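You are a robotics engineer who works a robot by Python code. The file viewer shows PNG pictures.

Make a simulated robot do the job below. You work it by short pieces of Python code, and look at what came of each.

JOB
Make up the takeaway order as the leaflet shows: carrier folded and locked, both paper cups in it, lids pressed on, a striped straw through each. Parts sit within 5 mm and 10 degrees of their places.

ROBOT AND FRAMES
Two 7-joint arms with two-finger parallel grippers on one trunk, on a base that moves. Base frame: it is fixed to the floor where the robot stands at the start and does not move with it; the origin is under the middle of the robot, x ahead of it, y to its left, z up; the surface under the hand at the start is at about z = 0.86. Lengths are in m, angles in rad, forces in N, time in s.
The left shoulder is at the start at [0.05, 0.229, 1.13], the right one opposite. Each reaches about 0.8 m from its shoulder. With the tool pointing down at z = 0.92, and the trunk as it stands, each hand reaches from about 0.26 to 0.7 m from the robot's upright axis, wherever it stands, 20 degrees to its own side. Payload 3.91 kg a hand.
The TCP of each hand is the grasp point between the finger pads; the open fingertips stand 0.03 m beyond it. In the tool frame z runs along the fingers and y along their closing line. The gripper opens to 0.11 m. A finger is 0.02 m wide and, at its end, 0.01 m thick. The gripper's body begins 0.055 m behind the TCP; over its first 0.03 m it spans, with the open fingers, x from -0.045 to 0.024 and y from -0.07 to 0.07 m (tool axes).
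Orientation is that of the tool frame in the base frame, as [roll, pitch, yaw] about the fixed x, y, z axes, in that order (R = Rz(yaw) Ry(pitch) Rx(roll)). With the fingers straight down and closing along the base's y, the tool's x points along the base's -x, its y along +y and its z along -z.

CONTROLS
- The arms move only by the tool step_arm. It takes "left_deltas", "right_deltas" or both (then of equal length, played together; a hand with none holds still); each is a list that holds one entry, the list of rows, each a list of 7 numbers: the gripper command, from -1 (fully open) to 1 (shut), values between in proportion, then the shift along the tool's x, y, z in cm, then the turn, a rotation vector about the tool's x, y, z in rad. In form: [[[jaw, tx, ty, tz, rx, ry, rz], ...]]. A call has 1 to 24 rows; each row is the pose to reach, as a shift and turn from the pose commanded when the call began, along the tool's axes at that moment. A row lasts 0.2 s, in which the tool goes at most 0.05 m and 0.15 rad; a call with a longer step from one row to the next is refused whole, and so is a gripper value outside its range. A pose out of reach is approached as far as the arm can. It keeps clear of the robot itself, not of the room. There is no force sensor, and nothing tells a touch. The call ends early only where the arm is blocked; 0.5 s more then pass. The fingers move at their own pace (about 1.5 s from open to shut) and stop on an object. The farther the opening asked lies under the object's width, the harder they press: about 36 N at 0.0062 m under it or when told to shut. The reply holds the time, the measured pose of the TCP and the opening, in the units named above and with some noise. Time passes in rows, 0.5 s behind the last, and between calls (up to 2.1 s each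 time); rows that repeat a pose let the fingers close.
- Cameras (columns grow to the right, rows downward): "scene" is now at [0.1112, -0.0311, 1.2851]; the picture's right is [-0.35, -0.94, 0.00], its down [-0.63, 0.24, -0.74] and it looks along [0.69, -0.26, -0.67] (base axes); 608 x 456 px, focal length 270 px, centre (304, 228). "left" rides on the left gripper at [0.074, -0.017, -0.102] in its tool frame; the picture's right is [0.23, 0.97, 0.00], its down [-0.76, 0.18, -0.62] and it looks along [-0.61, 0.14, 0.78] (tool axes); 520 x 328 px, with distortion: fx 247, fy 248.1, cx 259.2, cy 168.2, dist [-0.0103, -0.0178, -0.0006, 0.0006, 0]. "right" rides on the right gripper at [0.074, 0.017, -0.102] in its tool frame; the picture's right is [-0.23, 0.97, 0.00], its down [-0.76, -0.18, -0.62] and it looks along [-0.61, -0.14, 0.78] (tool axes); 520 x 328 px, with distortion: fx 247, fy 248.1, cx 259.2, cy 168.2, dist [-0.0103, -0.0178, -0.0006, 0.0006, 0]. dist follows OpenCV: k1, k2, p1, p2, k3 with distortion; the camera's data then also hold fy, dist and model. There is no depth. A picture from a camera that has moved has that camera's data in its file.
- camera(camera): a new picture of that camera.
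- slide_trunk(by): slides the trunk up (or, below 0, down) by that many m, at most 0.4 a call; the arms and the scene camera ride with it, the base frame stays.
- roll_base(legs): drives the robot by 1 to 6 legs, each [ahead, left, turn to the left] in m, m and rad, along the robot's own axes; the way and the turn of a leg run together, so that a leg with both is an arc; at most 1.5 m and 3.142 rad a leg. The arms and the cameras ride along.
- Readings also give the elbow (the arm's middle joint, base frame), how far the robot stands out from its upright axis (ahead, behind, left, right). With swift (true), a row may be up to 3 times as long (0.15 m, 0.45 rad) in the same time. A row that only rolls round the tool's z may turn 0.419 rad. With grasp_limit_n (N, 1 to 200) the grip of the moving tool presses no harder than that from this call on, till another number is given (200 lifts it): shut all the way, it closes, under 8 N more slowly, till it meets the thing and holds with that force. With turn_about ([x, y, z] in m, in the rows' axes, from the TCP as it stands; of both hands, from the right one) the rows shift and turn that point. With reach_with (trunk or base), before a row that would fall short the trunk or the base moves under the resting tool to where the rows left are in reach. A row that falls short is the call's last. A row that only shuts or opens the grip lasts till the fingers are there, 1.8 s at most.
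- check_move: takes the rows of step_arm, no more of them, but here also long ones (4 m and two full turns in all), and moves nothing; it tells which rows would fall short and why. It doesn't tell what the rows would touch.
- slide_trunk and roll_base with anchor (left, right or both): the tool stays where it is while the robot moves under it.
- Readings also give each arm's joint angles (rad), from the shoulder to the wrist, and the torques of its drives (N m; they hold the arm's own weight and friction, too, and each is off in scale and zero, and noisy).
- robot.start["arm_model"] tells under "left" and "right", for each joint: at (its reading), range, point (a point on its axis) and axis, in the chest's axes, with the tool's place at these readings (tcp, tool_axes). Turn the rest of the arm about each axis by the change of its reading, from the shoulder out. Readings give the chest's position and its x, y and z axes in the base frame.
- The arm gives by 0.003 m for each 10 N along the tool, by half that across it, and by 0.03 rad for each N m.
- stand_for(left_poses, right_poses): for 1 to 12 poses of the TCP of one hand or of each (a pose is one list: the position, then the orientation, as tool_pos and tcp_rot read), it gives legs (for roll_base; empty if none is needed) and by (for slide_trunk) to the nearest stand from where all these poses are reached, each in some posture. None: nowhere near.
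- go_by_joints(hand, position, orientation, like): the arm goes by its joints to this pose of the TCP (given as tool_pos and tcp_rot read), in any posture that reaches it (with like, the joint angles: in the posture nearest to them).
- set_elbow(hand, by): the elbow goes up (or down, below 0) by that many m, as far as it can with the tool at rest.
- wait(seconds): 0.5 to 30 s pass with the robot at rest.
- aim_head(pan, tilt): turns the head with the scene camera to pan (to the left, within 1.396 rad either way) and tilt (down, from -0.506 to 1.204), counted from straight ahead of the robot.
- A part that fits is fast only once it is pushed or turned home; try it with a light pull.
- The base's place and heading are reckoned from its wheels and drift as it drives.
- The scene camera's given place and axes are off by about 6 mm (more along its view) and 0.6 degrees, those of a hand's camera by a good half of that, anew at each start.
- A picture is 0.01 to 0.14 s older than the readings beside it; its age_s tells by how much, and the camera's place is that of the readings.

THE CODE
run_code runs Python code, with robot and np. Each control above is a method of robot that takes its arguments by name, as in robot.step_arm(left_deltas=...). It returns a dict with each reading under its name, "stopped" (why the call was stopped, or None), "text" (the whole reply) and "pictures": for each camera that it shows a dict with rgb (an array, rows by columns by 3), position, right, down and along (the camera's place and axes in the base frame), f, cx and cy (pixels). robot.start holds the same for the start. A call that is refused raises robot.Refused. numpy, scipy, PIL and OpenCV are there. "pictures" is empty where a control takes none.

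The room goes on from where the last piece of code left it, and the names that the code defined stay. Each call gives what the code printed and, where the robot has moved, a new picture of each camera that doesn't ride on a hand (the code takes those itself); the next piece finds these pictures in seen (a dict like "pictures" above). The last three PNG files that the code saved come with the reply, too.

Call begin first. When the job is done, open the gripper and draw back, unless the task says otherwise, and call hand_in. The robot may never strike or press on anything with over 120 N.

Request:
begin()

```text
The code runs in /workdir/runs/start0.
t: 0.0
left_tool_pos: [0.4157, -0.0165, 1.1309]
left_tcp_rot: [3.141, 0.0, 3.141]
left_gripper_width: 0.1101
left_joint angles: [1.873, 0.162, -1.337, 1.464, -1.29, 1.873, -1.761]
left_joint torques: [9.3, 0.98, 4.41, -2.0, 0.04, -0.01, 0.13]
left_elbow: [0.3452, 0.2614, 1.2254]
right_tool_pos: [0.3623, -0.3164, 1.1944]
right_tcp_rot: [3.141, 0.0, 3.14]
right_gripper_width: 0.1101
right_joint angles: [-0.223, 2.227, 0.674, 1.796, -0.853, 1.738, -2.552]
right_joint torques: [5.84, 10.1, 6.22, -3.83, 0.0, 0.05, 0.09]
right_elbow: [0.1113, -0.4655, 1.3195]
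trunk travel left (down, up): [-0.35, 0.153]
robot x, y, heading: [0.0022, -0.002, 0.002]
stands out: [0.461, 0.295, 0.322, 0.541]
chest position: [-0.0001, 0.0001, 1.1311]
chest axes: [[1.0, 0.0, 0.0], [0.0, 1.0, 0.0], [0.0, 0.0, 1.0]]
head pan, tilt: [-0.363, 0.74]
at 0 s; pictures: scene
```

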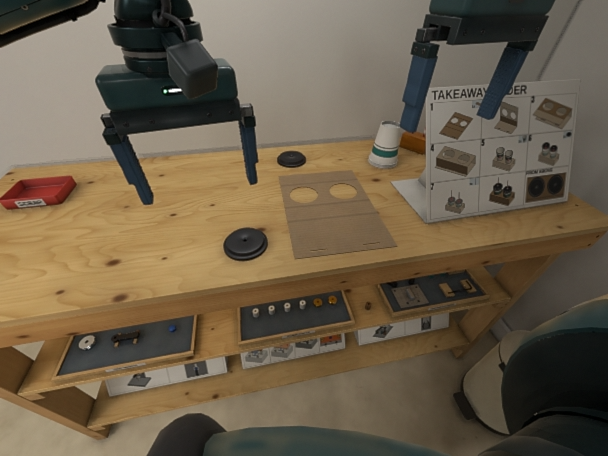

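```python
from PIL import Image
import json
print(robot.start.keys())
print(robot.start['text'] if 'text' in robot.start else '')
print(json.dumps(robot.start['arm_model'],default=str))
for c in ['scene','left','right']:
    r=robot.camera(camera=c)
    p=r['pictures'][c]
    print(c,{k:v for k,v in p.items() if k!='rgb'})
    im=Image.fromarray(p['rgb']); im=im.resize((im.width*2,im.height*2),Image.LANCZOS); im.save(f'{c}.png')
```

```text
dict_keys(['stopped', 'text', 't', 'left_tool_pos', 'left_tcp_rot', 'left_gripper_width', 'left_joint angles', 'left_joint torques', 'left_elbow', 'right_tool_pos', 'right_tcp_rot', 'right_gripper_width', 'right_joint angles', 'right_joint torques', 'right_elbow', 'trunk travel left (down, up)', 'robot x, y, heading', 'stands out', 'chest position', 'chest axes', 'head pan, tilt', 'pictures', 'arm_model'])
t: 0.0
left_tool_pos: [0.4157, -0.0165, 1.1309]
left_tcp_rot: [3.141, 0.0, 3.141]
left_gripper_width: 0.1101
left_joint angles: [1.873, 0.162, -1.337, 1.464, -1.29, 1.873, -1.761]
left_joint torques: [9.3, 0.98, 4.41, -2.0, 0.04, -0.01, 0.13]
left_elbow: [0.3452, 0.2614, 1.2254]
right_tool_pos: [0.3623, -0.3164, 1.1944]
right_tcp_rot: [3.141, 0.0, 3.14]
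right_gripper_width: 0.1101
right_joint angles: [-0.223, 2.227, 0.674, 1.796, -0.853, 1.738, -2.552]
right_joint torques: [5.84, 10.1, 6.22, -3.83, 0.0, 0.05, 0.09]
right_elbow: [0.1113, -0.4655, 1.3195]
trunk travel left (down, up): [-0.35, 0.153]
robot x, y, heading: [0.0022, -0.002, 0.002]
stands out: [0.461, 0.295, 0.322, 0.541]
chest position: [-0.0001, 0.0001, 1.1311]
chest axes: [[1.0, 0.0, 0.0], [0.0, 1.0, 0.0], [0.0, 0.0, 1.0]]
head pan, tilt: [-0.363, 0.74]
{"left": {"at": [1.87309, 0.16214, -1.33675, 1.4652, -1.2905, 1.87291, -1.76034], "range": [[-1.15192, 2.96706], [-0.40143, 2.56563], [-2.56563, 2.56563], [0.03491, 2.51327], [-2.86234, 2.86234], [-2.00713, 2.00713], [-3.00197, 3.00197]], "point": [[0.05, 0.1646, 0.0], [0.05, 0.229, 0.0], [0.1376, 0.244, 0.0273], [0.3437, 0.2599, 0.0965], [0.3795, 0.1751, 0.1303], [0.4162, -0.0162, 0.191], [0.4162, -0.0162, 0.136]], "axis": [[0.0, -1.0, 0.0], [-0.2978, 0.0, 0.9546], [-0.9421, -0.1615, -0.2939], [0.3254, -0.2288, -0.9175], [-0.1798, 0.9376, -0.2976], [0.9821, 0.1883, -0.0001], [0.0001, 0.0, 1.0]], "slides": [false, false, false, false, false, false, false], "tcp": [0.4162, -0.0162, 0.001], "tool_axes": [[-1.0, 0.0001, 0.0001], [0.0001, 1.0, 0.0], [-0.0001, 0.0, -1.0]]}, "right": {"at": [-0.22427, 2.22704, 0.67317, 1.79612, -0.85312, 1.73835, -2.55132], "range": [[-1.15192, 2.96706], [-0.40143, 2.56563], [-2.56563, 2.56563], [0.03491, 2.51327], [-2.86234, 2.86234], [-2.00713, 2.00713], [-3.00197, 3.00197]], "point": [[0.05, -0.1646, 0.0], [0.05, -0.229, 0.0], [0.0626, -0.3027, 0.0553], [0.1095, -0.467, 0.1906], [0.1947, -0.4282, 0.2196], [0.362, -0.3164, 0.2537], [0.362, -0.3164, 0.1987]], "axis": [[0.0, -1.0, 0.0], [-0.975, 0.0, 0.2223], [0.1357, -0.7923, 0.5949], [-0.4702, 0.477, 0.7425], [0.8197, 0.5479, 0.1671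], [-0.5556, 0.8314, -0.0002], [0.0003, 0.0, -1.0]], "slides": [false, false, false, false, false, false, false], "tcp": [0.362, -0.3164, 0.0637], "tool_axes": [[-1.0, 0.0011, -0.0003], [0.0011, 1.0, 0.0], [0.0003, 0.0, -1.0]]}}
scene {'position': array([ 0.1112, -0.0311,  1.2851]), 'right': array([-0.3545, -0.9351,  0.    ]), 'down': array([-0.6307,  0.2391, -0.7383]), 'along': array([ 0.6904, -0.2617, -0.6745]), 'f': 269.7, 'cx': 304.0, 'cy': 228.0, 'age_s': 0.025}
left {'position': array([ 0.3432, -0.0315,  1.2315]), 'right': array([-0.227 ,  0.9739, -0.0012]), 'down': array([0.7617, 0.1783, 0.6229]), 'along': array([ 0.6069,  0.1405, -0.7823]), 'f': 247.0, 'cx': 259.2, 'cy': 168.2, 'fy': 248.1, 'dist': array([-0.0103, -0.0178, -0.0006,  0.0006,  0.    ]), 'model': 'radial', 'age_s': 0.026}
right {'position': array([ 0.2883, -0.2978,  1.2946]), 'right': array([2.299e-01, 9.732e-01, 7.000e-04]), 'down': array([ 0.7623, -0.1805,  0.6216]), 'along': array([ 0.6051, -0.1424, -0.7833]), 'f': 247.0, 'cx': 259.2, 'cy': 168.2, 'fy': 248.1, 'dist': array([-0.0103, -0.0178, -0.0006,  0.0006,  0.    ]), 'model': 'radial', 'age_s': 0.028}
at 0 s; pictures: scene.png, left.png, right.png
```

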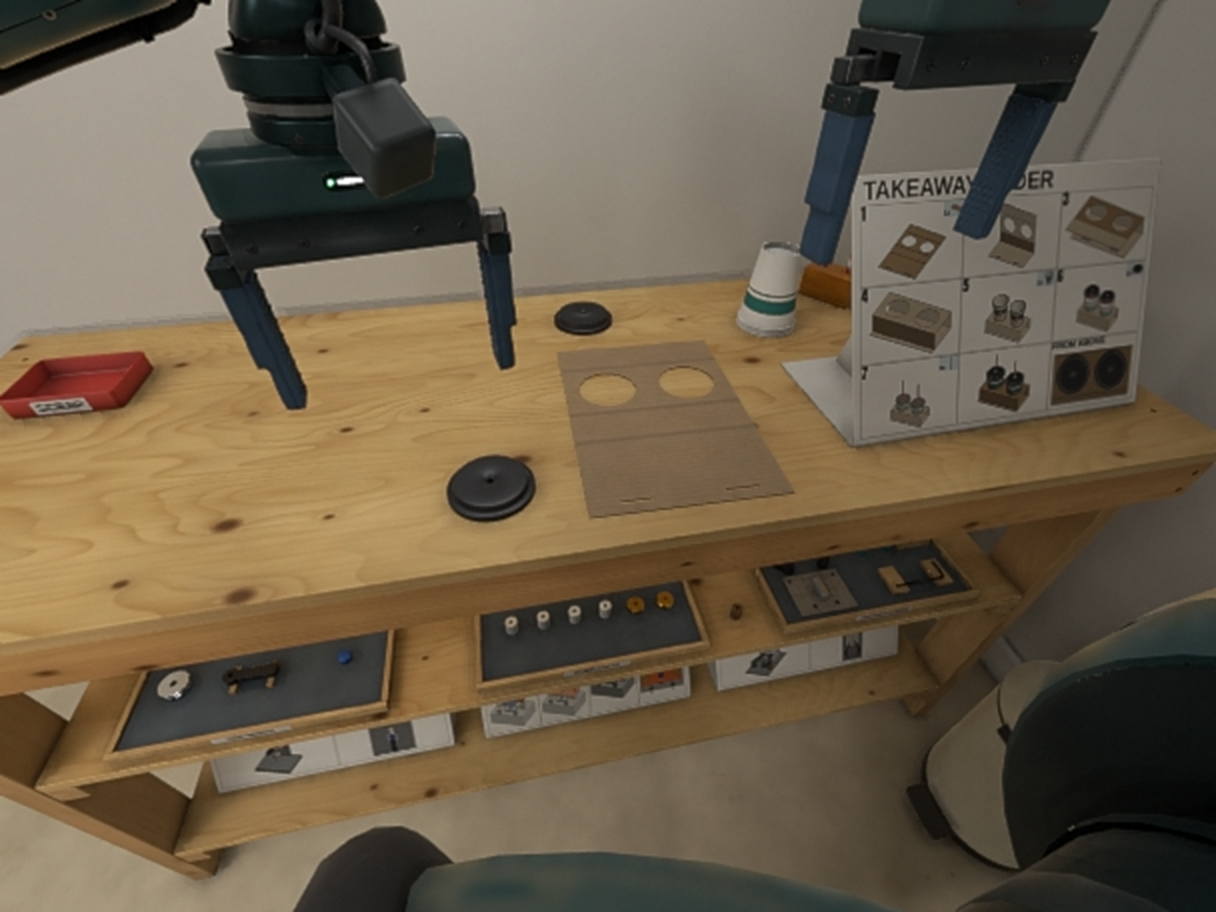

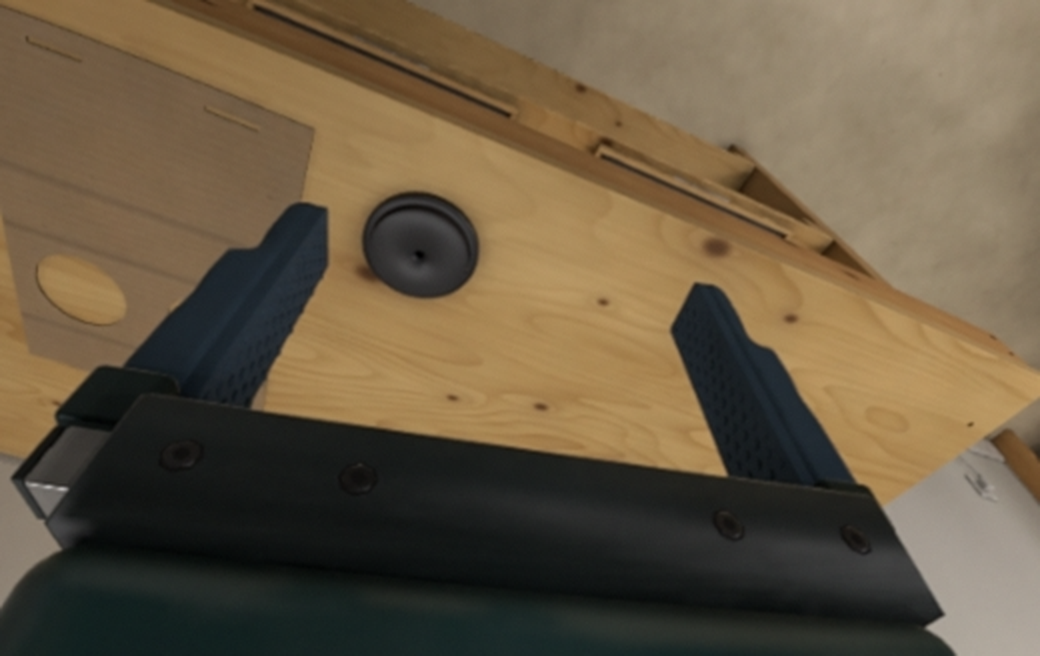

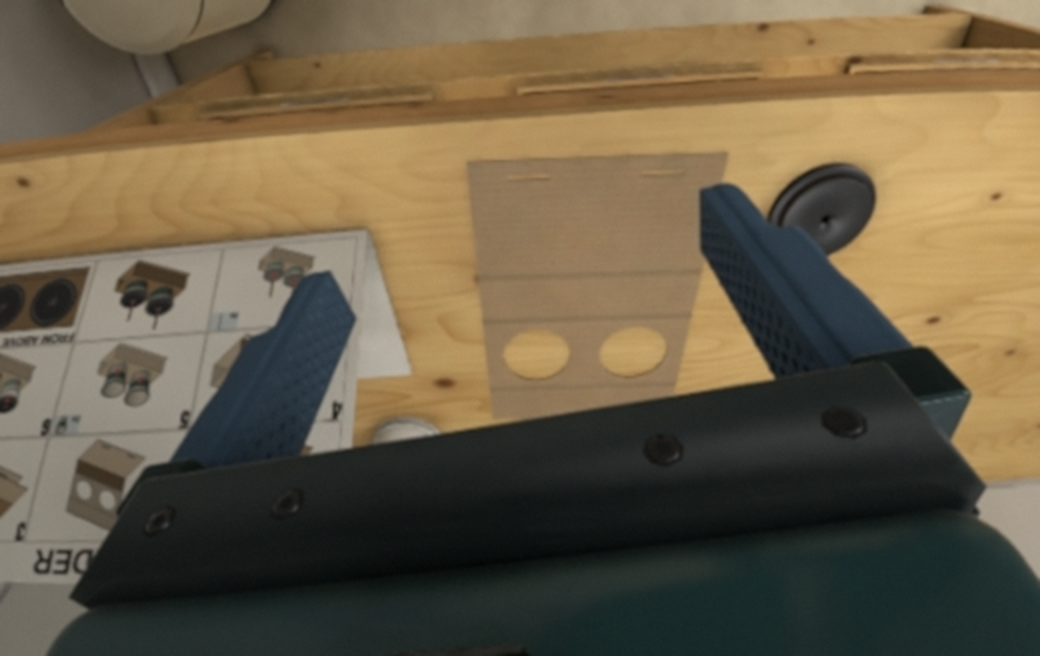

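```python
import cv2, time
from scipy.spatial.transform import Rotation as Rot
np.set_printoptions(precision=4,suppress=True)
LAST={'r':robot.start}
def rpy2R(a): return Rot.from_euler('xyz',a).as_matrix()
def R2rpy(R): return Rot.from_matrix(R).as_euler('xyz')
def upd(r):
    if 'left_tool_pos' in r: LAST['r']=r
    return r
def pose(h):
    r=LAST['r']; return np.array(r[h+'_tool_pos']),rpy2R(r[h+'_tcp_rot'])
def snap(c,name=None,scale=2,crop=None):
    r=upd(robot.camera(camera=c)); p=r['pictures'][c]
    if name: save(p,name,scale,crop)
    return p
def save(p,name,scale=2,crop=None,rot=False):
    im=Image.fromarray(p['rgb'])
    if crop: im=im.crop(crop)
    im=im.resize((int(im.width*scale),int(im.height*scale)),Image.BICUBIC)
    if rot: im=im.rotate(180)
    im.save(name if name.endswith('.png') else name+'.png')
def KD(p):
    K=np.array([[p['f'],0,p['cx']],[0,p.get('fy',p['f']),p['cy']],[0,0,1.]]); D=np.array(p.get('dist',np.zeros(5)),float); return K,D
def camR(p): return np.stack([p['right'],p['down'],p['along']],1)
def ray(p,u,v):
    K,D=KD(p); n=cv2.undistortPoints(np.array([[[u,v]]],float),K,D)[0,0]
    d=camR(p)@np.array([n[0],n[1],1]); return np.array(p['position']),d/np.linalg.norm(d)
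def onz(p,u,v,z=0.86):
    o,d=ray(p,u,v); return o+d*(z-o[2])/d[2]
def proj(p,P):
    P=np.atleast_2d(np.array(P,float)); K,D=KD(p); Q=(P-np.array(p['position']))@camR(p)
    uv,_=cv2.projectPoints(Q.reshape(-1,1,3),np.zeros(3),np.zeros(3),K,D); return uv.reshape(-1,2)
def tri(obs):
    A=np.zeros((3,3));b=np.zeros(3)
    for p,u,v in obs:
        o,d=ray(p,u,v); M=np.eye(3)-np.outer(d,d); A+=M; b+=M@o
    X=np.linalg.solve(A,b); return X,[np.round(proj(p,X)[0]-[u,v],1) for p,u,v in obs]
p0=snap('scene')
for n,(u,v) in dict(cNL=(295,258),cNR=(397,246),cFR=(352,170),cFL=(279,176),lid1=(245,243),lid2=(291,158),cup=(383,160),leafL=(427,222),leafR=(567,201),e1=(0,320),e2=(607,217),b1=(12,167),b2=(370,140),tray=(40,195)).items():
    print(n,onz(p0,u,v))
upd(robot.aim_head(pan=-0.95,tilt=0.45)); p1=snap('scene','a',2)
upd(robot.aim_head(pan=0.5,tilt=0.6)); p2=snap('scene','b',2)
print(LAST['r'].keys())
```

```text
cNL [ 0.4663 -0.1457  0.86  ]
cNR [ 0.4202 -0.3648  0.86  ]
cFR [ 0.7401 -0.4264  0.86  ]
cFL [ 0.7861 -0.2077  0.86  ]
lid1 [ 0.5466 -0.0571  0.86  ]
lid2 [ 0.8781 -0.2764  0.86  ]
cup [ 0.7602 -0.5498  0.86  ]
leafL [ 0.4618 -0.4791  0.86  ]
leafR [ 0.3999 -0.8787  0.86  ]
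e1 [0.5127 0.3699 0.86  ]
e2 [ 0.3209 -0.9032  0.86  ]
b1 [1.1305 0.5524 0.86  ]
b2 [ 0.9048 -0.5885  0.86  ]
tray [0.9223 0.4233 0.86  ]
dict_keys(['stopped', 'text', 't', 'left_tool_pos', 'left_tcp_rot', 'left_gripper_width', 'left_joint angles', 'left_joint torques', 'left_elbow', 'right_tool_pos', 'right_tcp_rot', 'right_gripper_width', 'right_joint angles', 'right_joint torques', 'right_elbow', 'trunk travel left (down, up)', 'robot x, y, heading', 'stands out', 'chest position', 'chest axes', 'head pan, tilt', 'pictures'])
at 3 s; pictures: scene, a.png, b.png
```

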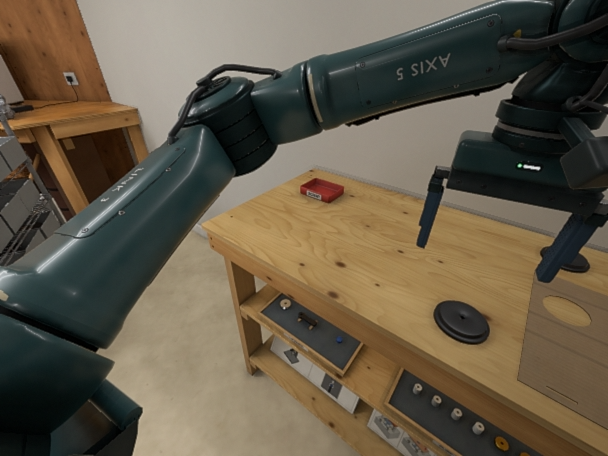

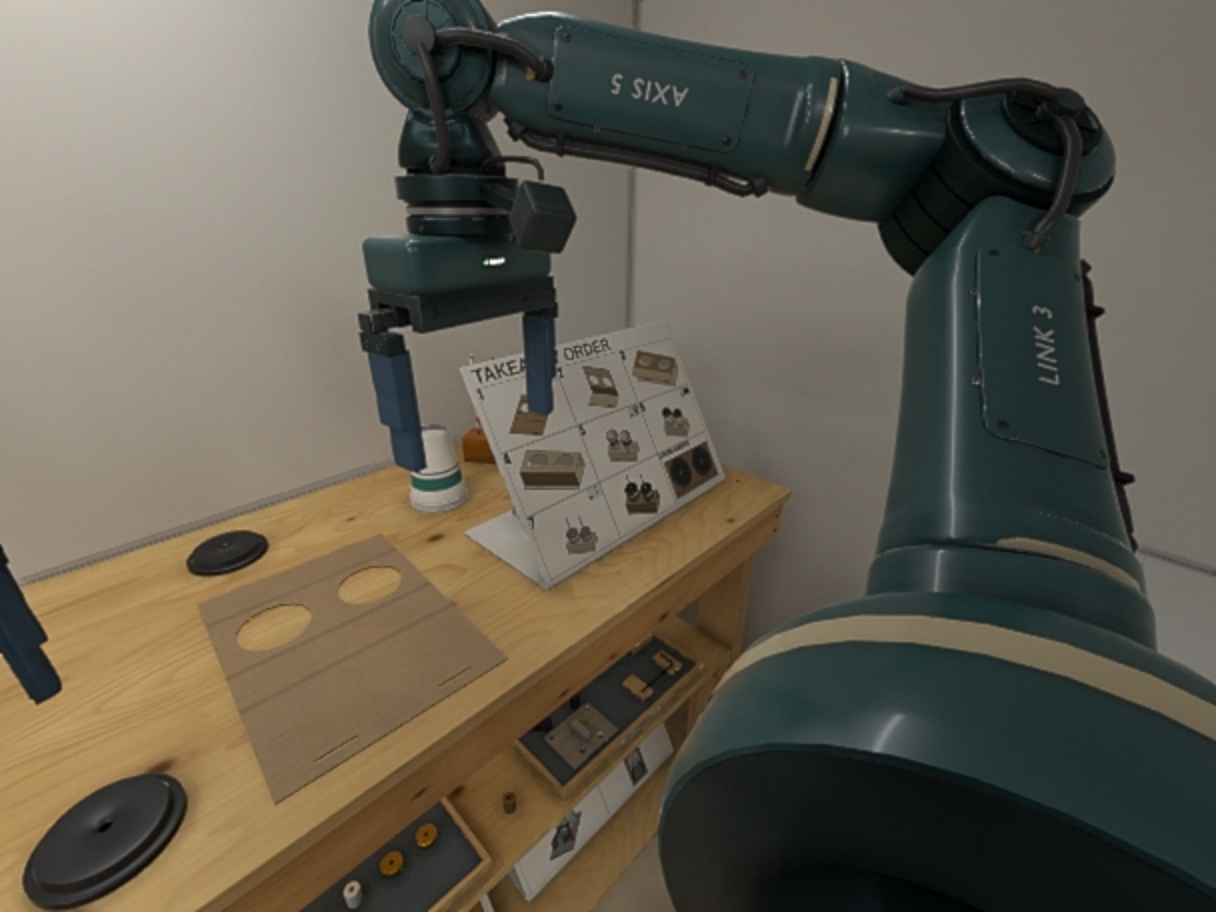

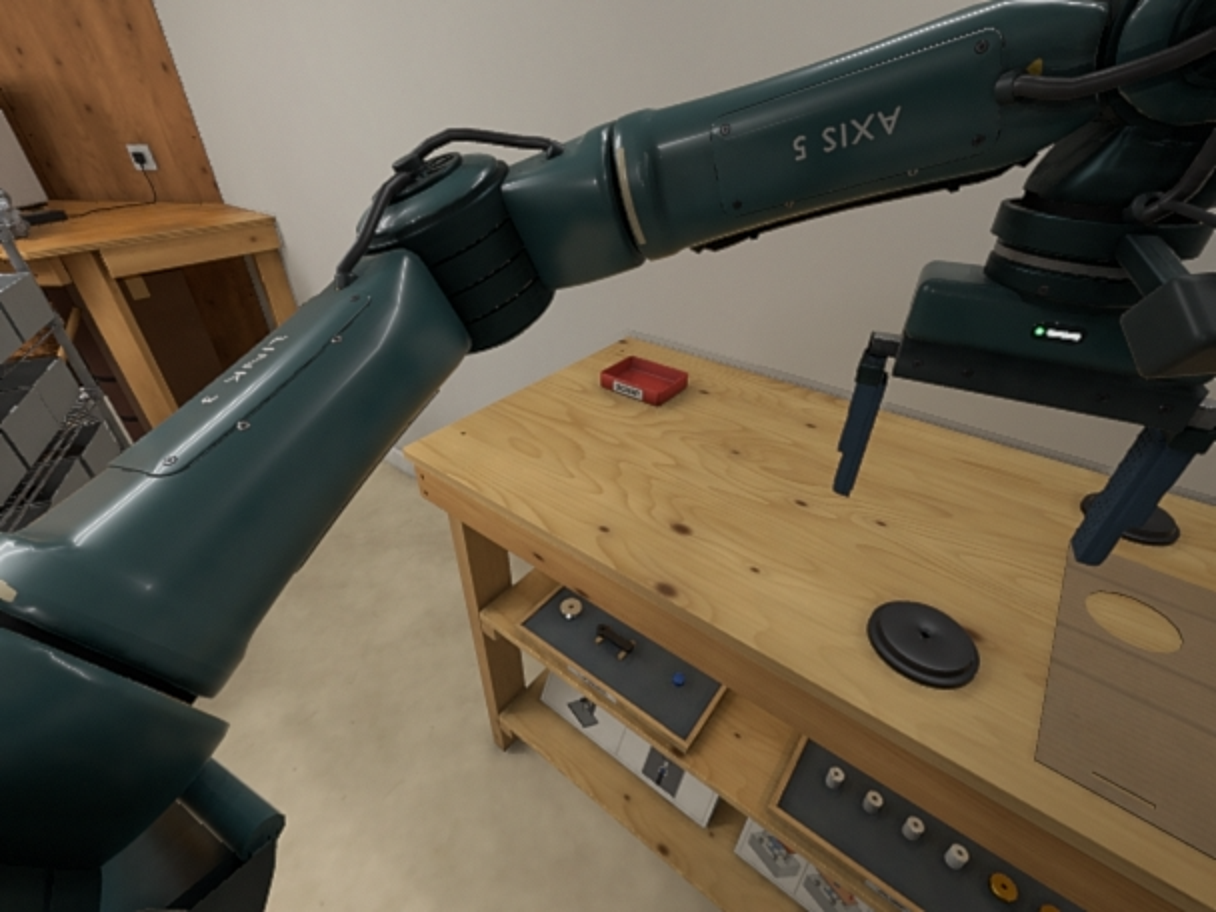

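```python
CMD={h:pose(h) for h in ['left','right']}
JAW={'left':-1.0,'right':-1.0}
def jw(w): return float(np.clip(1-2*w/0.11,-1,1))
def resync(h): CMD[h]=pose(h)
def interp(P0,R0,P1,R1,v=0.03,w=0.12,nmin=1):
    rv=Rot.from_matrix(R0.T@R1).as_rotvec()
    n=max(nmin,int(np.ceil(np.linalg.norm(P1-P0)/v-1e-9)),int(np.ceil(np.linalg.norm(rv)/w-1e-9)))
    return [(P0+(P1-P0)*k/n,R0@Rot.from_rotvec(rv*k/n).as_matrix()) for k in range(1,n+1)]
def torows(h,path,jaws):
    P0,R0=CMD[h]
    return [[float(j)]+[float(x) for x in R0.T@(P-P0)*100]+[float(x) for x in Rot.from_matrix(R0.T@R).as_rotvec()] for (P,R),j in zip(path,jaws)]
def report(h):
    P,R=pose(h); Pc,Rc=CMD[h]
    print(h,'pos',P,'err mm',np.round((P-Pc)*1000,1),'rot err',np.round(Rot.from_matrix(R@Rc.T).as_rotvec(),3),'w',LAST['r'][h+'_gripper_width'],'t',LAST['r']['t'])
def play(paths,jaws=None,quiet=False,**kw):
    # paths: {hand:[(P,R),...]}
    n=max(len(p) for p in paths.values())
    paths={h:list(p)+[p[-1]]*(n-len(p)) for h,p in paths.items()}
    J={}
    for h in paths:
        j=(jaws or {}).get(h,None)
        if j is None: j=JAW[h]
        J[h]=list(j)+[j[-1]]*(n-len(j)) if hasattr(j,'__len__') else [j]*n
    for i in range(0,n,24):
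        a={h+'_deltas':[torows(h,paths[h][i:i+24],J[h][i:i+24])] for h in paths}
        r=upd(robot.step_arm(**a,**kw))
        for h in paths:
            k=min(n,i+24)-1; CMD[h]=paths[h][k]; JAW[h]=J[h][k]
        short=('short' in r['text'].lower())
        if r['stopped'] or short:
            print('STOPPED',r['stopped'],'|',r['text'][:600])
            for h in paths: report(h); resync(h)
            return False
    if not quiet:
        for h in paths: report(h)
    return True
def mv(h,P=None,R=None,jaw=None,v=0.03,w=0.12,nmin=1,hold=0,quiet=False,**kw):
    P0,R0=CMD[h]; P=P0 if P is None else np.array(P,float); R=R0 if R is None else R
    path=interp(P0,R0,P,R,v,w,nmin); path+= [path[-1]]*hold
    return play({h:path},{h:jaw},quiet=quiet,**kw)
def grip(h,jaw,n=1,**kw):
    return play({h:[CMD[h]]*n},{h:jaw},**kw)
def chk(h,wps):
    r=robot.check_move(**{h+'_deltas':[torows(h,wps,[JAW[h]]*len(wps))]}); return r['text']
def Rz(a): return Rot.from_euler('z',a).as_matrix()
def Ry(a): return Rot.from_euler('y',a).as_matrix()
def Rx(a): return Rot.from_euler('x',a).as_matrix()
RD=np.array([[-1,0,0],[0,1,0],[0,0,-1.]])
D=np.deg2rad
def Rt(yaw=0,pitch=0,roll=0):
    # pitch>0: fingers swing forward (toward +x of yawed frame); roll about the tool z
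    return Rz(D(yaw))@Ry(-D(pitch))@RD@Rz(D(roll))
CAMP={'left':np.array([0.074,-0.017,-0.102]),'right':np.array([0.074,0.017,-0.102])}
R=Rt(-20,35)
print(R)
P=np.array([0.33,-0.60,1.06])
print(chk('right',[(np.array([0.30,-0.45,1.19]),Rt(-10,15)),(np.array([0.30,-0.6,1.15]),R),(P,R)]))
print(tri([(p0,426,86),(p1,230,184)]))
```

```text
[[-0.7698  0.342   0.539 ]
 [ 0.2802  0.9397 -0.1962]
 [-0.5736  0.     -0.8192]]
every row is in reach
(array([ 0.5933, -0.4844,  1.1253]), [array([-0.,  0.]), array([-0., -0.])])
at 3 s; pictures: scene
```

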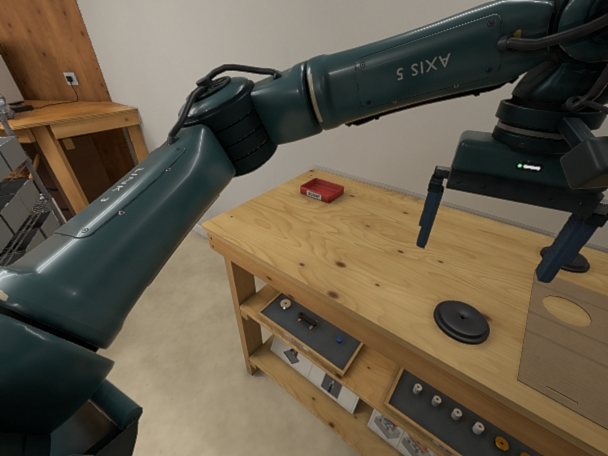

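```python
upd(robot.aim_head(pan=-0.6,tilt=0.7))
mv('right',[0.30,-0.45,1.19],Rt(-10,15))
mv('right',[0.32,-0.62,1.15],Rt(5,35))
pa=snap('right'); save(pa,'a',2.5,rot=True)
```

```text
right pos [ 0.2997 -0.451   1.1889] err mm [-0.3 -1.  -1.1] rot err [-0.001 -0.005 -0.002] w 0.1101 t 6.6
STOPPED None | t: 8.0
left_tool_pos: [0.4161, -0.0165, 1.1311]
left_tcp_rot: [3.141, 0.0, 3.141]
left_gripper_width: 0.1101
left_joint angles: [1.876, 0.161, -1.335, 1.459, -1.288, 1.876, -1.763]
left_joint torques: [9.43, 0.75, 4.39, -1.91, 0.06, -0.01, 0.14]
left_elbow: [0.3434, 0.2584, 1.2251]
right_tool_pos: [0.3102, -0.5307, 1.1707]
right_tcp_rot: [3.127, 0.427, 3.08]
right_gripper_width: 0.1101
right_joint angles: [1.311, 1.813, -0.634, 1.798, -1.368, 1.789, -3.007]
right_joint torques: [1.8, 4.18, 7.29, -0.47, -0.1, -0.28, 0.21]
right_elbow: [-0.0081, -0.5338, 1.1591]
right hand out of reach, approach
right pos [ 0.3102 -0.5307  1.1707] err mm [-9.8 89.3 20.7] rot err [ 0.01   0.184 -0.141] w 0.1101 t 8.0
at 8 s; pictures: scene, a.png
```

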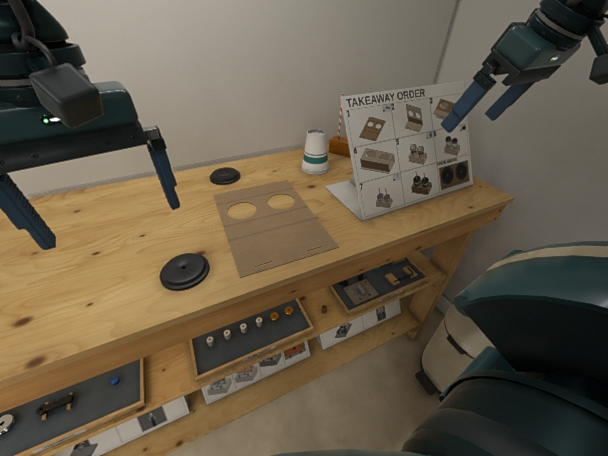

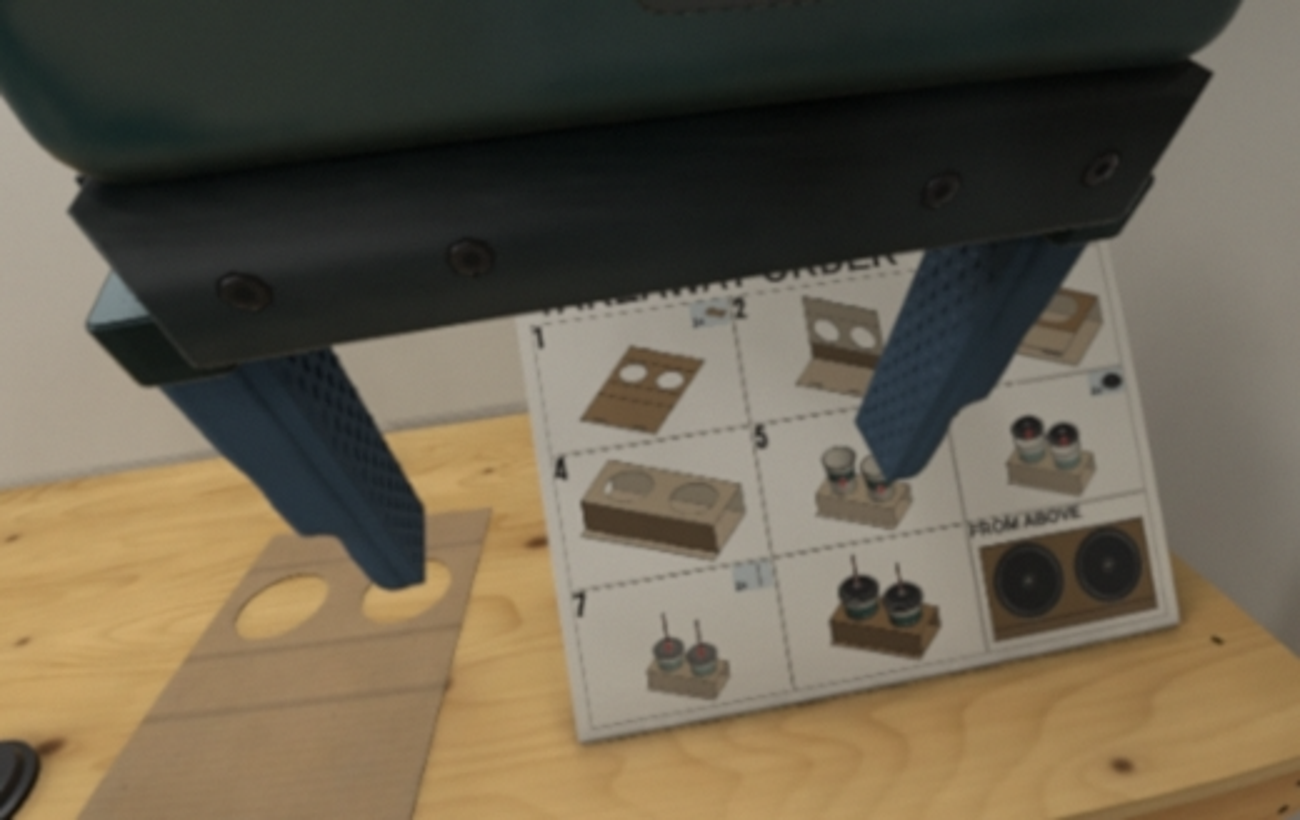

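```python
AM=robot.start['arm_model']
def fk_chest(h,q,full=False):
    m=AM[h]; R=np.eye(3); t=np.zeros(3); pts=[];axs=[]
    for i in range(7):
        a=np.array(m['axis'][i]); a=a/np.linalg.norm(a); p=np.array(m['point'][i])
        pts.append(R@p+t); axs.append(R@a)
        Ri=Rot.from_rotvec(a*(q[i]-m['at'][i])).as_matrix()
        t=R@(p-Ri@p)+t; R=R@Ri
    P=R@np.array(m['tcp'])+t; RR=R@np.array(m['tool_axes']).T
    return (P,RR,pts,axs) if full else (P,RR)
def chest():
    r=LAST['r']; return np.array(r['chest position']),np.array(r['chest axes']).T
def fk(h,q,ch=None):
    c,C=ch or chest(); P,R=fk_chest(h,q); return c+C@P,C@R
def qnow(h): return np.array(LAST['r'][h+'_joint angles'])
def ik(h,P,R,q0,ch=None,it=100,margin=0.03):
    c,C=ch or chest(); Pc=C.T@(np.array(P)-c); Rc=C.T@R
    lo,hi=np.array(AM[h]['range']).T; q=np.array(q0,float)
    for _ in range(it):
        p,r,pts,axs=fk_chest(h,q,True)
        e=np.r_[Pc-p,0.3*Rot.from_matrix(Rc@r.T).as_rotvec()]
        if np.linalg.norm(e)<2e-4: break
        J=np.array([np.r_[np.cross(a,p-o),0.3*a] for o,a in zip(pts,axs)]).T
        free=np.ones(7)
        for _2 in range(3):
            Jf=J*free; dq=Jf.T@np.linalg.solve(Jf@Jf.T+1e-3*np.eye(6),e)
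            bad=((q+dq<lo+margin)&(dq<0)|(q+dq>hi-margin)&(dq>0))&(free>0)&((q<=lo+margin+1e-6)|(q>=hi-margin-1e-6))
            if not bad.any(): break
            free[bad]=0
        s=np.abs(dq).max(); dq*=min(1,0.4/(s+1e-9))
        q=np.clip(q+dq,lo+margin,hi-margin)
    return q,np.linalg.norm(e)
def elbow(h,q,ch=None):
    c,C=ch or chest(); return c+C@fk_chest(h,q,True)[2][3]
def iks(h,P,R,n=30,ch=None,seed=0):
    rng=np.random.default_rng(seed); lo,hi=np.array(AM[h]['range']).T; out=[]
    for k in range(n):
        q,e=ik(h,P,R,lo+(hi-lo)*rng.uniform(0.1,0.9,7),ch,it=60)
        if e<1e-3: out.append((min((q-lo).min(),(hi-q).min()),q))
    out.sort(key=lambda x:-x[0]); return out
for h in ['left','right']:
    P,R=fk(h,qnow(h)); P2,R2=pose(h); print(P-P2,Rot.from_matrix(R@R2.T).as_rotvec())
def unrot(x,y,s): return (520-x/s-0.5,328-y/s-0.5)
LTL=tri([(p0,426,86),(pa,*unrot(516,318,2.5))]);print(LTL)
print(tri([(p0,427,222),(pa,*unrot(581,742,2.5))]))
print(tri([(p0,567,201),(pa,*unrot(1179,622,2.5))]))
print(LAST['r']['text'])
```

```text
[ 0.0007 -0.0002 -0.0015] [-0.0013  0.0015  0.0012]
[-0.0002 -0.0001 -0.0008] [ 0.0003 -0.0015  0.002 ]
(array([ 0.6158, -0.5088,  1.1062]), [array([-0.4,  5.6]), array([1.4, 6.5])])
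(array([ 0.471 , -0.4904,  0.8495]), [array([-0.1, -0.1]), array([-0.1, -0.2])])
(array([ 0.4217, -0.94  ,  0.8295]), [array([-0.3, -0.3]), array([-0.5, -0.5])])
t: 8.0
left_tool_pos: [0.4161, -0.0165, 1.1311]
left_tcp_rot: [3.141, 0.0, 3.141]
left_gripper_width: 0.1101
left_joint angles: [1.876, 0.161, -1.335, 1.459, -1.288, 1.876, -1.763]
left_joint torques: [9.43, 0.75, 4.39, -1.91, 0.06, -0.01, 0.14]
left_elbow: [0.3434, 0.2584, 1.2251]
right_tool_pos: [0.3102, -0.5307, 1.1707]
right_tcp_rot: [3.127, 0.427, 3.08]
right_gripper_width: 0.1101
right_joint angles: [1.311, 1.813, -0.634, 1.798, -1.368, 1.789, -3.007]
right_joint torques: [1.8, 4.18, 7.29, -0.47, -0.1, -0.28, 0.21]
right_elbow: [-0.0081, -0.5338, 1.1591]
right hand out of reach, approached as far as the arm can: row 3 (row 3: joint 7 at its end (1 is at the shoulder); short by 0.005 m and 0.017 rad)
right joints allow a turn about the tool's z of: [6.283, 0.0]
trunk travel left (down, up): [-0.35, 0.153]
robot x, y, heading: [0.0022, -0.002, 0.002]
stands out: [0.462, 0.295, 0.322, 0.601]
chest position: [0.0001, -0.0006, 1.1267]
chest axes: [[1.0, 0.0, -0.0002], [0.0, 1.0, 0.0], [0.0002, 0.0, 1.0]]
head pan, tilt: [-0.602, 0.7]
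at 8 s; pictures: none, as the robot has not moved
```

```python
BL=np.array([0.465,-0.483,0.86]);BR=np.array([0.402,-0.885,0.86]);TL=np.array([0.59,-0.505,1.115])
nL=np.cross(BR-BL,TL-BL); nL/=np.linalg.norm(nL); print(nL)
def cell(c,r): return BL+(c+0.5)/3*(BR-BL)+(2.5-r)/3*0.88*(TL-BL)
def viewpose(h,T,R,dist,ang=25):
    d=R@np.array([-np.sin(D(ang)),-CAMP[h][1]/dist,np.cos(D(ang))]); d/=np.linalg.norm(d)
    return T-d*dist-R@CAMP[h]
def clear(P,R):
    pts=[[0,0.065,0.03],[0,-0.065,0.03],[-0.045,0.07,-0.055],[-0.045,-0.07,-0.055]]
    return min((P+R@np.array(x)-BL)@nL for x in pts)
VP=[]
for c,r,yaw in [(0.3,0.3,-18),(1,0,-20),(1.9,0,-25),(0,1,-18),(1,1,-20),(1.8,1.5,-25),(0.5,2,-20)]:
    R=Rt(yaw,30); P=viewpose('right',cell(c,r),R,0.21); q,e=ik('right',P,R,qnow('right'))
    print(c,r,P,round(clear(P,R),3),q,round(e,4)); VP.append((P,R))
print(chk('right',VP))
```

```text
[-0.8845  0.1386  0.4455]
0.3 0.3 [ 0.4752 -0.587   1.0933] 0.046 [ 1.2218  1.3883 -0.7134  1.4312 -1.8636  1.563  -2.8855] 0.0
1 0 [ 0.4722 -0.6809  1.1157] 0.044 [ 2.6268  1.3427 -2.405   1.1731 -1.571   1.298  -2.972 ] 0.031
1.9 0 [ 0.4552 -0.797   1.1157] 0.039 [ 2.6505  1.3268 -2.5356  0.9788 -1.5919  1.1712 -2.972 ] 0.0843
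0 1 [ 0.4559 -0.5423  1.0409] 0.046 [ 1.1612  1.5483 -0.9042  1.707  -1.7797  1.3577 -2.6734] 0.0
1 1 [ 0.4355 -0.6745  1.0409] 0.044 [ 0.6037  1.6188 -0.4094  1.3689 -1.6696  1.2389 -2.972 ] 0.0178
1.8 1.5 [ 0.4023 -0.7739  1.0035] 0.039 [ 0.391   1.706  -0.4689  1.2061 -1.5709  0.9892 -2.972 ] 0.0544
0.5 2 [ 0.4093 -0.601   0.9661] 0.044 [ 1.1764  1.7415 -1.2288  1.6978 -1.6947  1.021  -2.7702] 0.0001
right hand would fall short: row 2, 3, 4, 5, 6, 7 (row 2: joint 7 at its end (1 is at the shoulder); short by 0.053 m and 0.017 rad; another posture of the arm reaches the last pose; with reach_with the robot looks for a place from which the rows are in reach)
at 8 s; pictures: scene
```

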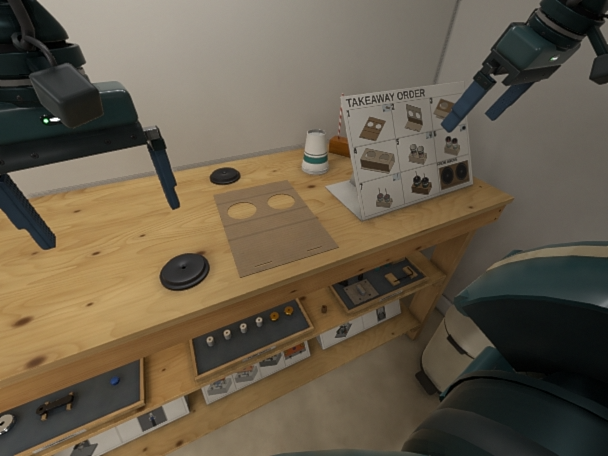

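```python
mv('right',[0.33,-0.36,1.19],Rt(-25,5))
upd(robot.aim_head(pan=-1.2,tilt=1.1)); p1=snap('scene','a',1.5)
upd(robot.aim_head(pan=0,tilt=1.2)); p2=snap('scene','b',1.5)
print(qnow('right'))
```

```text
right pos [ 0.327  -0.3589  1.1887] err mm [-3.   1.1 -1.3] rot err [-0.006  0.004  0.005] w 0.1101 t 10.6
[ 0.099  2.161  0.382  1.925 -0.909  1.707 -2.211]
at 14 s; pictures: scene, a.png, b.png
```

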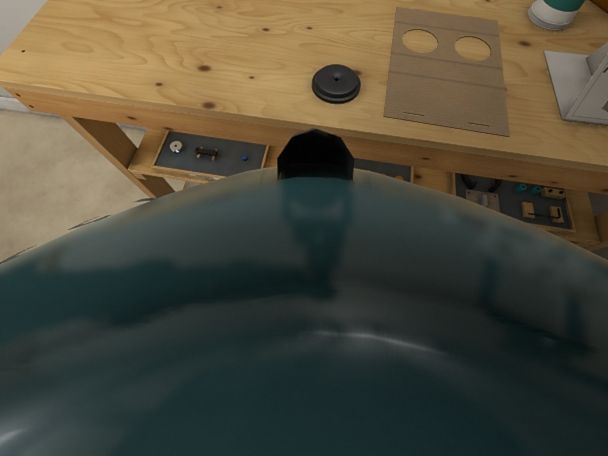

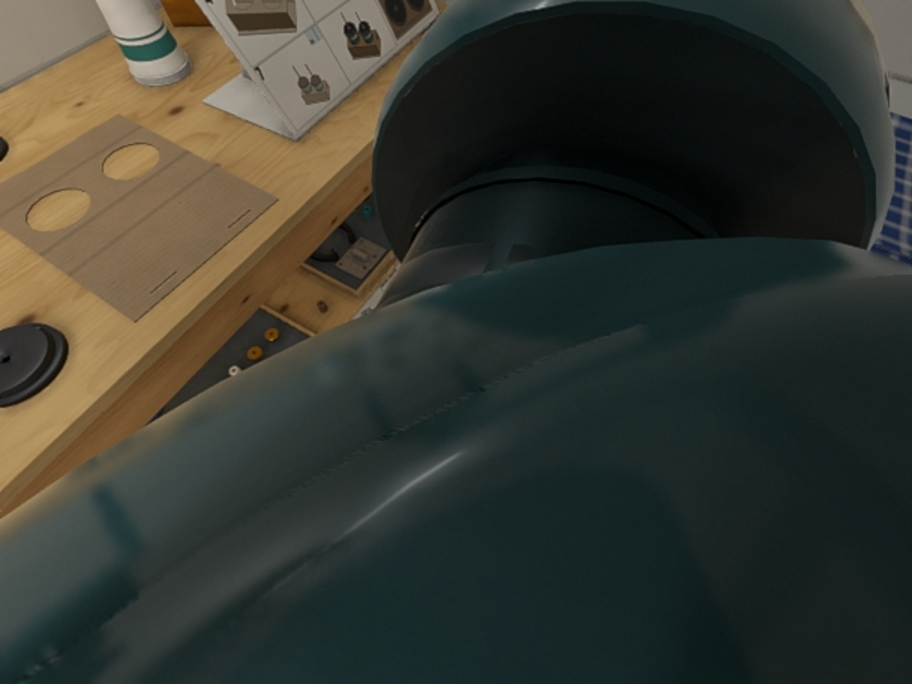

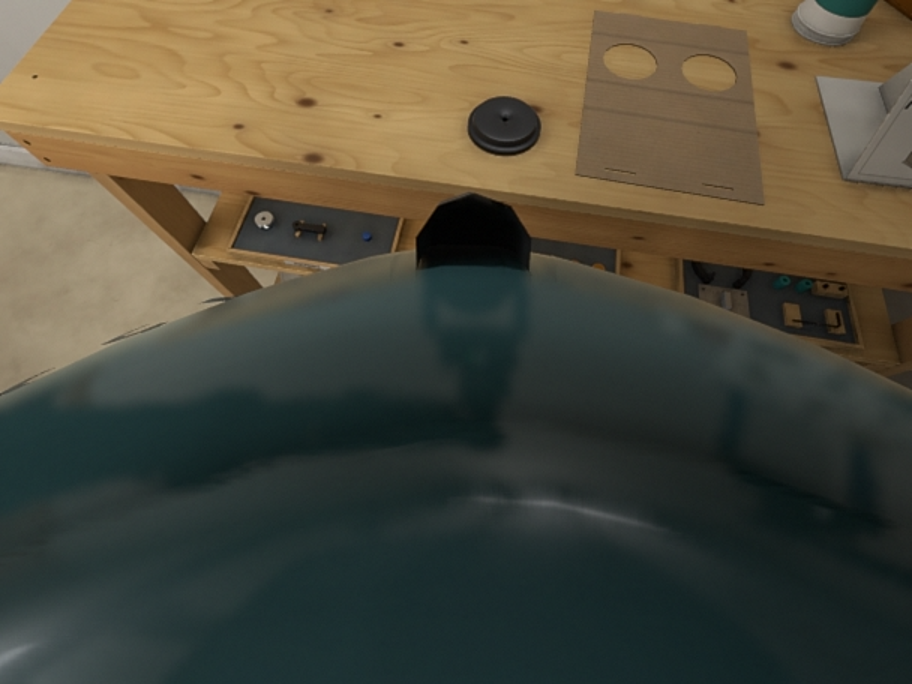

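```python
def base(legs,**kw):
    r=upd(robot.roll_base(legs=legs,**kw)); print(r['stopped'],r['robot x, y, heading'],r['chest position'],r['stands out'])
    for h in ['left','right']: resync(h)
upd(robot.aim_head(pan=-0.2,tilt=0.7))
base([[0,0,-0.17],[0,-0.2,0]])
VP=[]
for c,r,yaw in [(0.3,0.3,-18),(1,0,-20),(1.9,0,-28),(1.8,1.5,-28),(1,1,-20),(0,1,-18),(0.5,2,-20)]:
    R=Rt(yaw,30); P=viewpose('right',cell(c,r),R,0.21); q,e=ik('right',P,R,qnow('right'))
    print(c,r,P,round(clear(P,R),3),q,round(e,4)); VP.append((P,R))
print(chk('right',VP))
```

```text
None [-0.0312, -0.1951, -0.169] [-0.0335, -0.1945, 1.1306] [0.461, 0.295, 0.322, 0.557]
0.3 0.3 [ 0.4752 -0.587   1.0933] 0.046 [-0.6259  2.4689  0.5744  1.6348 -1.2646  0.9155 -2.3212] 0.0001
1 0 [ 0.4722 -0.6809  1.1157] 0.044 [-0.6366  2.3352  0.5817  1.4379 -1.2228  1.0081 -2.5868] 0.0001
1.9 0 [ 0.4565 -0.7943  1.1157] 0.035 [-0.7046  2.2512  0.5735  1.1667 -1.1989  1.0611 -2.7666] 0.0
1.8 1.5 [ 0.4036 -0.7712  1.0035] 0.035 [-0.6046  2.0468  0.3714  1.5898 -1.503   0.8563 -2.4719] 0.0
1 1 [ 0.4355 -0.6745  1.0409] 0.044 [-0.6021  2.2213  0.4549  1.6982 -1.4243  0.8648 -2.3962] 0.0001
0 1 [ 0.4559 -0.5423  1.0409] 0.046 [-0.6387  2.5356  0.5156  1.8251 -1.4083  0.788  -2.0425] 0.0002
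0.5 2 [ 0.4093 -0.601   0.9661] 0.044 [-0.673   2.3206  0.3749  1.9695 -1.7451  0.7168 -1.8956] 0.0001
every row is in reach
at 18 s; pictures: scene
```

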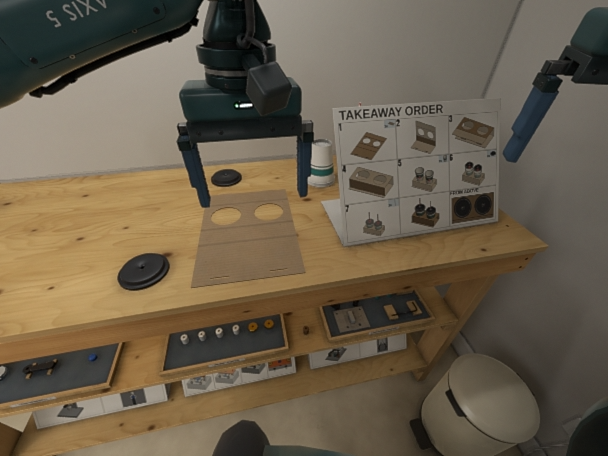

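```python
p3=snap('scene','a',3,crop=(300,80,520,260))
print(tri([(p0,426,86),(p3,333,107)]))
print(tri([(p0,579,80),(p3,500,99)]))
print(tri([(p0,427,222),(p3,345,246)]))
print(tri([(p0,567,201),(p3,498,222)]))
print(onz(p3,345,246),onz(p3,498,222))
print(pose('right'))
```

```text
(array([ 0.6182, -0.5078,  1.117 ]), [array([-0.,  0.]), array([-0., -0.])])
(array([ 0.5646, -0.9351,  1.1048]), [array([ 0.1, -0.3]), array([-0.1,  0.3])])
(array([ 0.4657, -0.4844,  0.8546]), [array([0. , 0.2]), array([-0. , -0.2])])
(array([ 0.4086, -0.9056,  0.846 ]), [array([0.1, 0.2]), array([-0.1, -0.2])])
[ 0.4603 -0.481   0.86  ] [ 0.3974 -0.8837  0.86  ]
(array([ 0.2286, -0.6047,  1.1878]), array([[-0.8226,  0.5646,  0.0681],
       [ 0.5623,  0.8254, -0.0509],
       [-0.0849, -0.0036, -0.9964]]))
at 18 s; pictures: a.png
```

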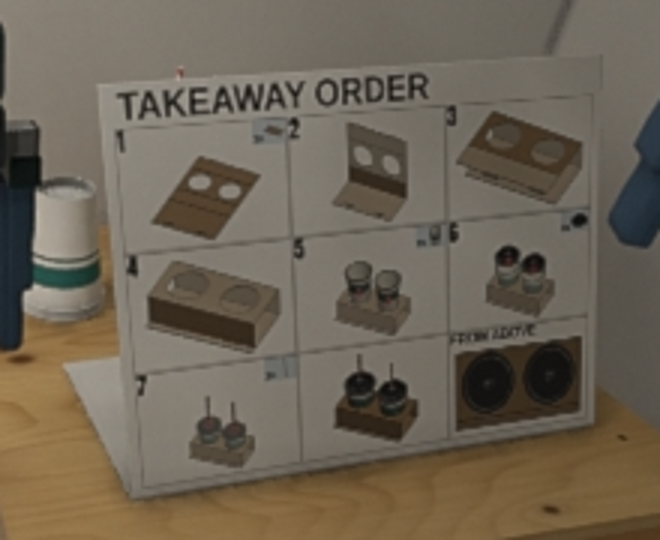

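```python
BL=np.array([0.4657,-0.4844,0.855]);BR=np.array([0.4086,-0.9056,0.855]);TL=np.array([0.618,-0.508,1.117])
nL=np.cross(BR-BL,TL-BL); nL/=np.linalg.norm(nL)
def rect(p,O,ex,ey,w,h,s):
    # picture of plane O+ x*ex + y*ey ; rows go along ey
    xs,ys=np.meshgrid(np.arange(int(w*s))/s,np.arange(int(h*s))/s)
    P=O+xs[...,None]*ex+ys[...,None]*ey
    uv=proj(p,P.reshape(-1,3)).reshape(*xs.shape,2).astype(np.float32)
    return cv2.remap(p['rgb'],uv[...,0],uv[...,1],cv2.INTER_CUBIC)
exL=(BR-BL)/np.linalg.norm(BR-BL); eyL=(BL-TL)/np.linalg.norm(BL-TL)
def avg(c,n=3):
    ps=[snap(c) for _ in range(n)]; p=dict(ps[-1]); p['rgb']=np.mean([q['rgb'] for q in ps],0).round().astype(np.uint8)
    p['position']=np.mean([q['position'] for q in ps],0); return p
LV={}
mv('right',[0.36,-0.6,1.17],Rt(-20,25),quiet=True)
for c,r,yaw in [(1,0,-20),(2,0,-26),(0,1,-14)]:
    R=Rt(yaw,30); P=viewpose('right',cell(c,r),R,0.2); print(clear(P,R))
    mv('right',P,R,hold=1); p=avg('right'); LV[c,r]=p
    Image.fromarray(rect(p,cell(c,r)-exL*0.09-eyL*0.06,exL,eyL,0.18,0.12,5500)).save(f'l{c}{r}.png')
```

```text
0.03477146226887518
right pos [ 0.5029 -0.6956  1.112 ] err mm [-0.7  0.3  1.9] rot err [-0.001  0.005  0.   ] w 0.1101 t 21.9
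0.02833114747872516
right pos [ 0.4864 -0.8314  1.111 ] err mm [-0.1  0.3  0.9] rot err [0.003 0.001 0.001] w 0.1101 t 23.3
0.04103625379595561
right pos [ 0.4769 -0.5538  1.0343] err mm [ 0.4 -0.4  1.1] rot err [-0.001 -0.005 -0.002] w 0.1101 t 25.9
at 26 s; pictures: scene, l10.png, l20.png, l01.png
```

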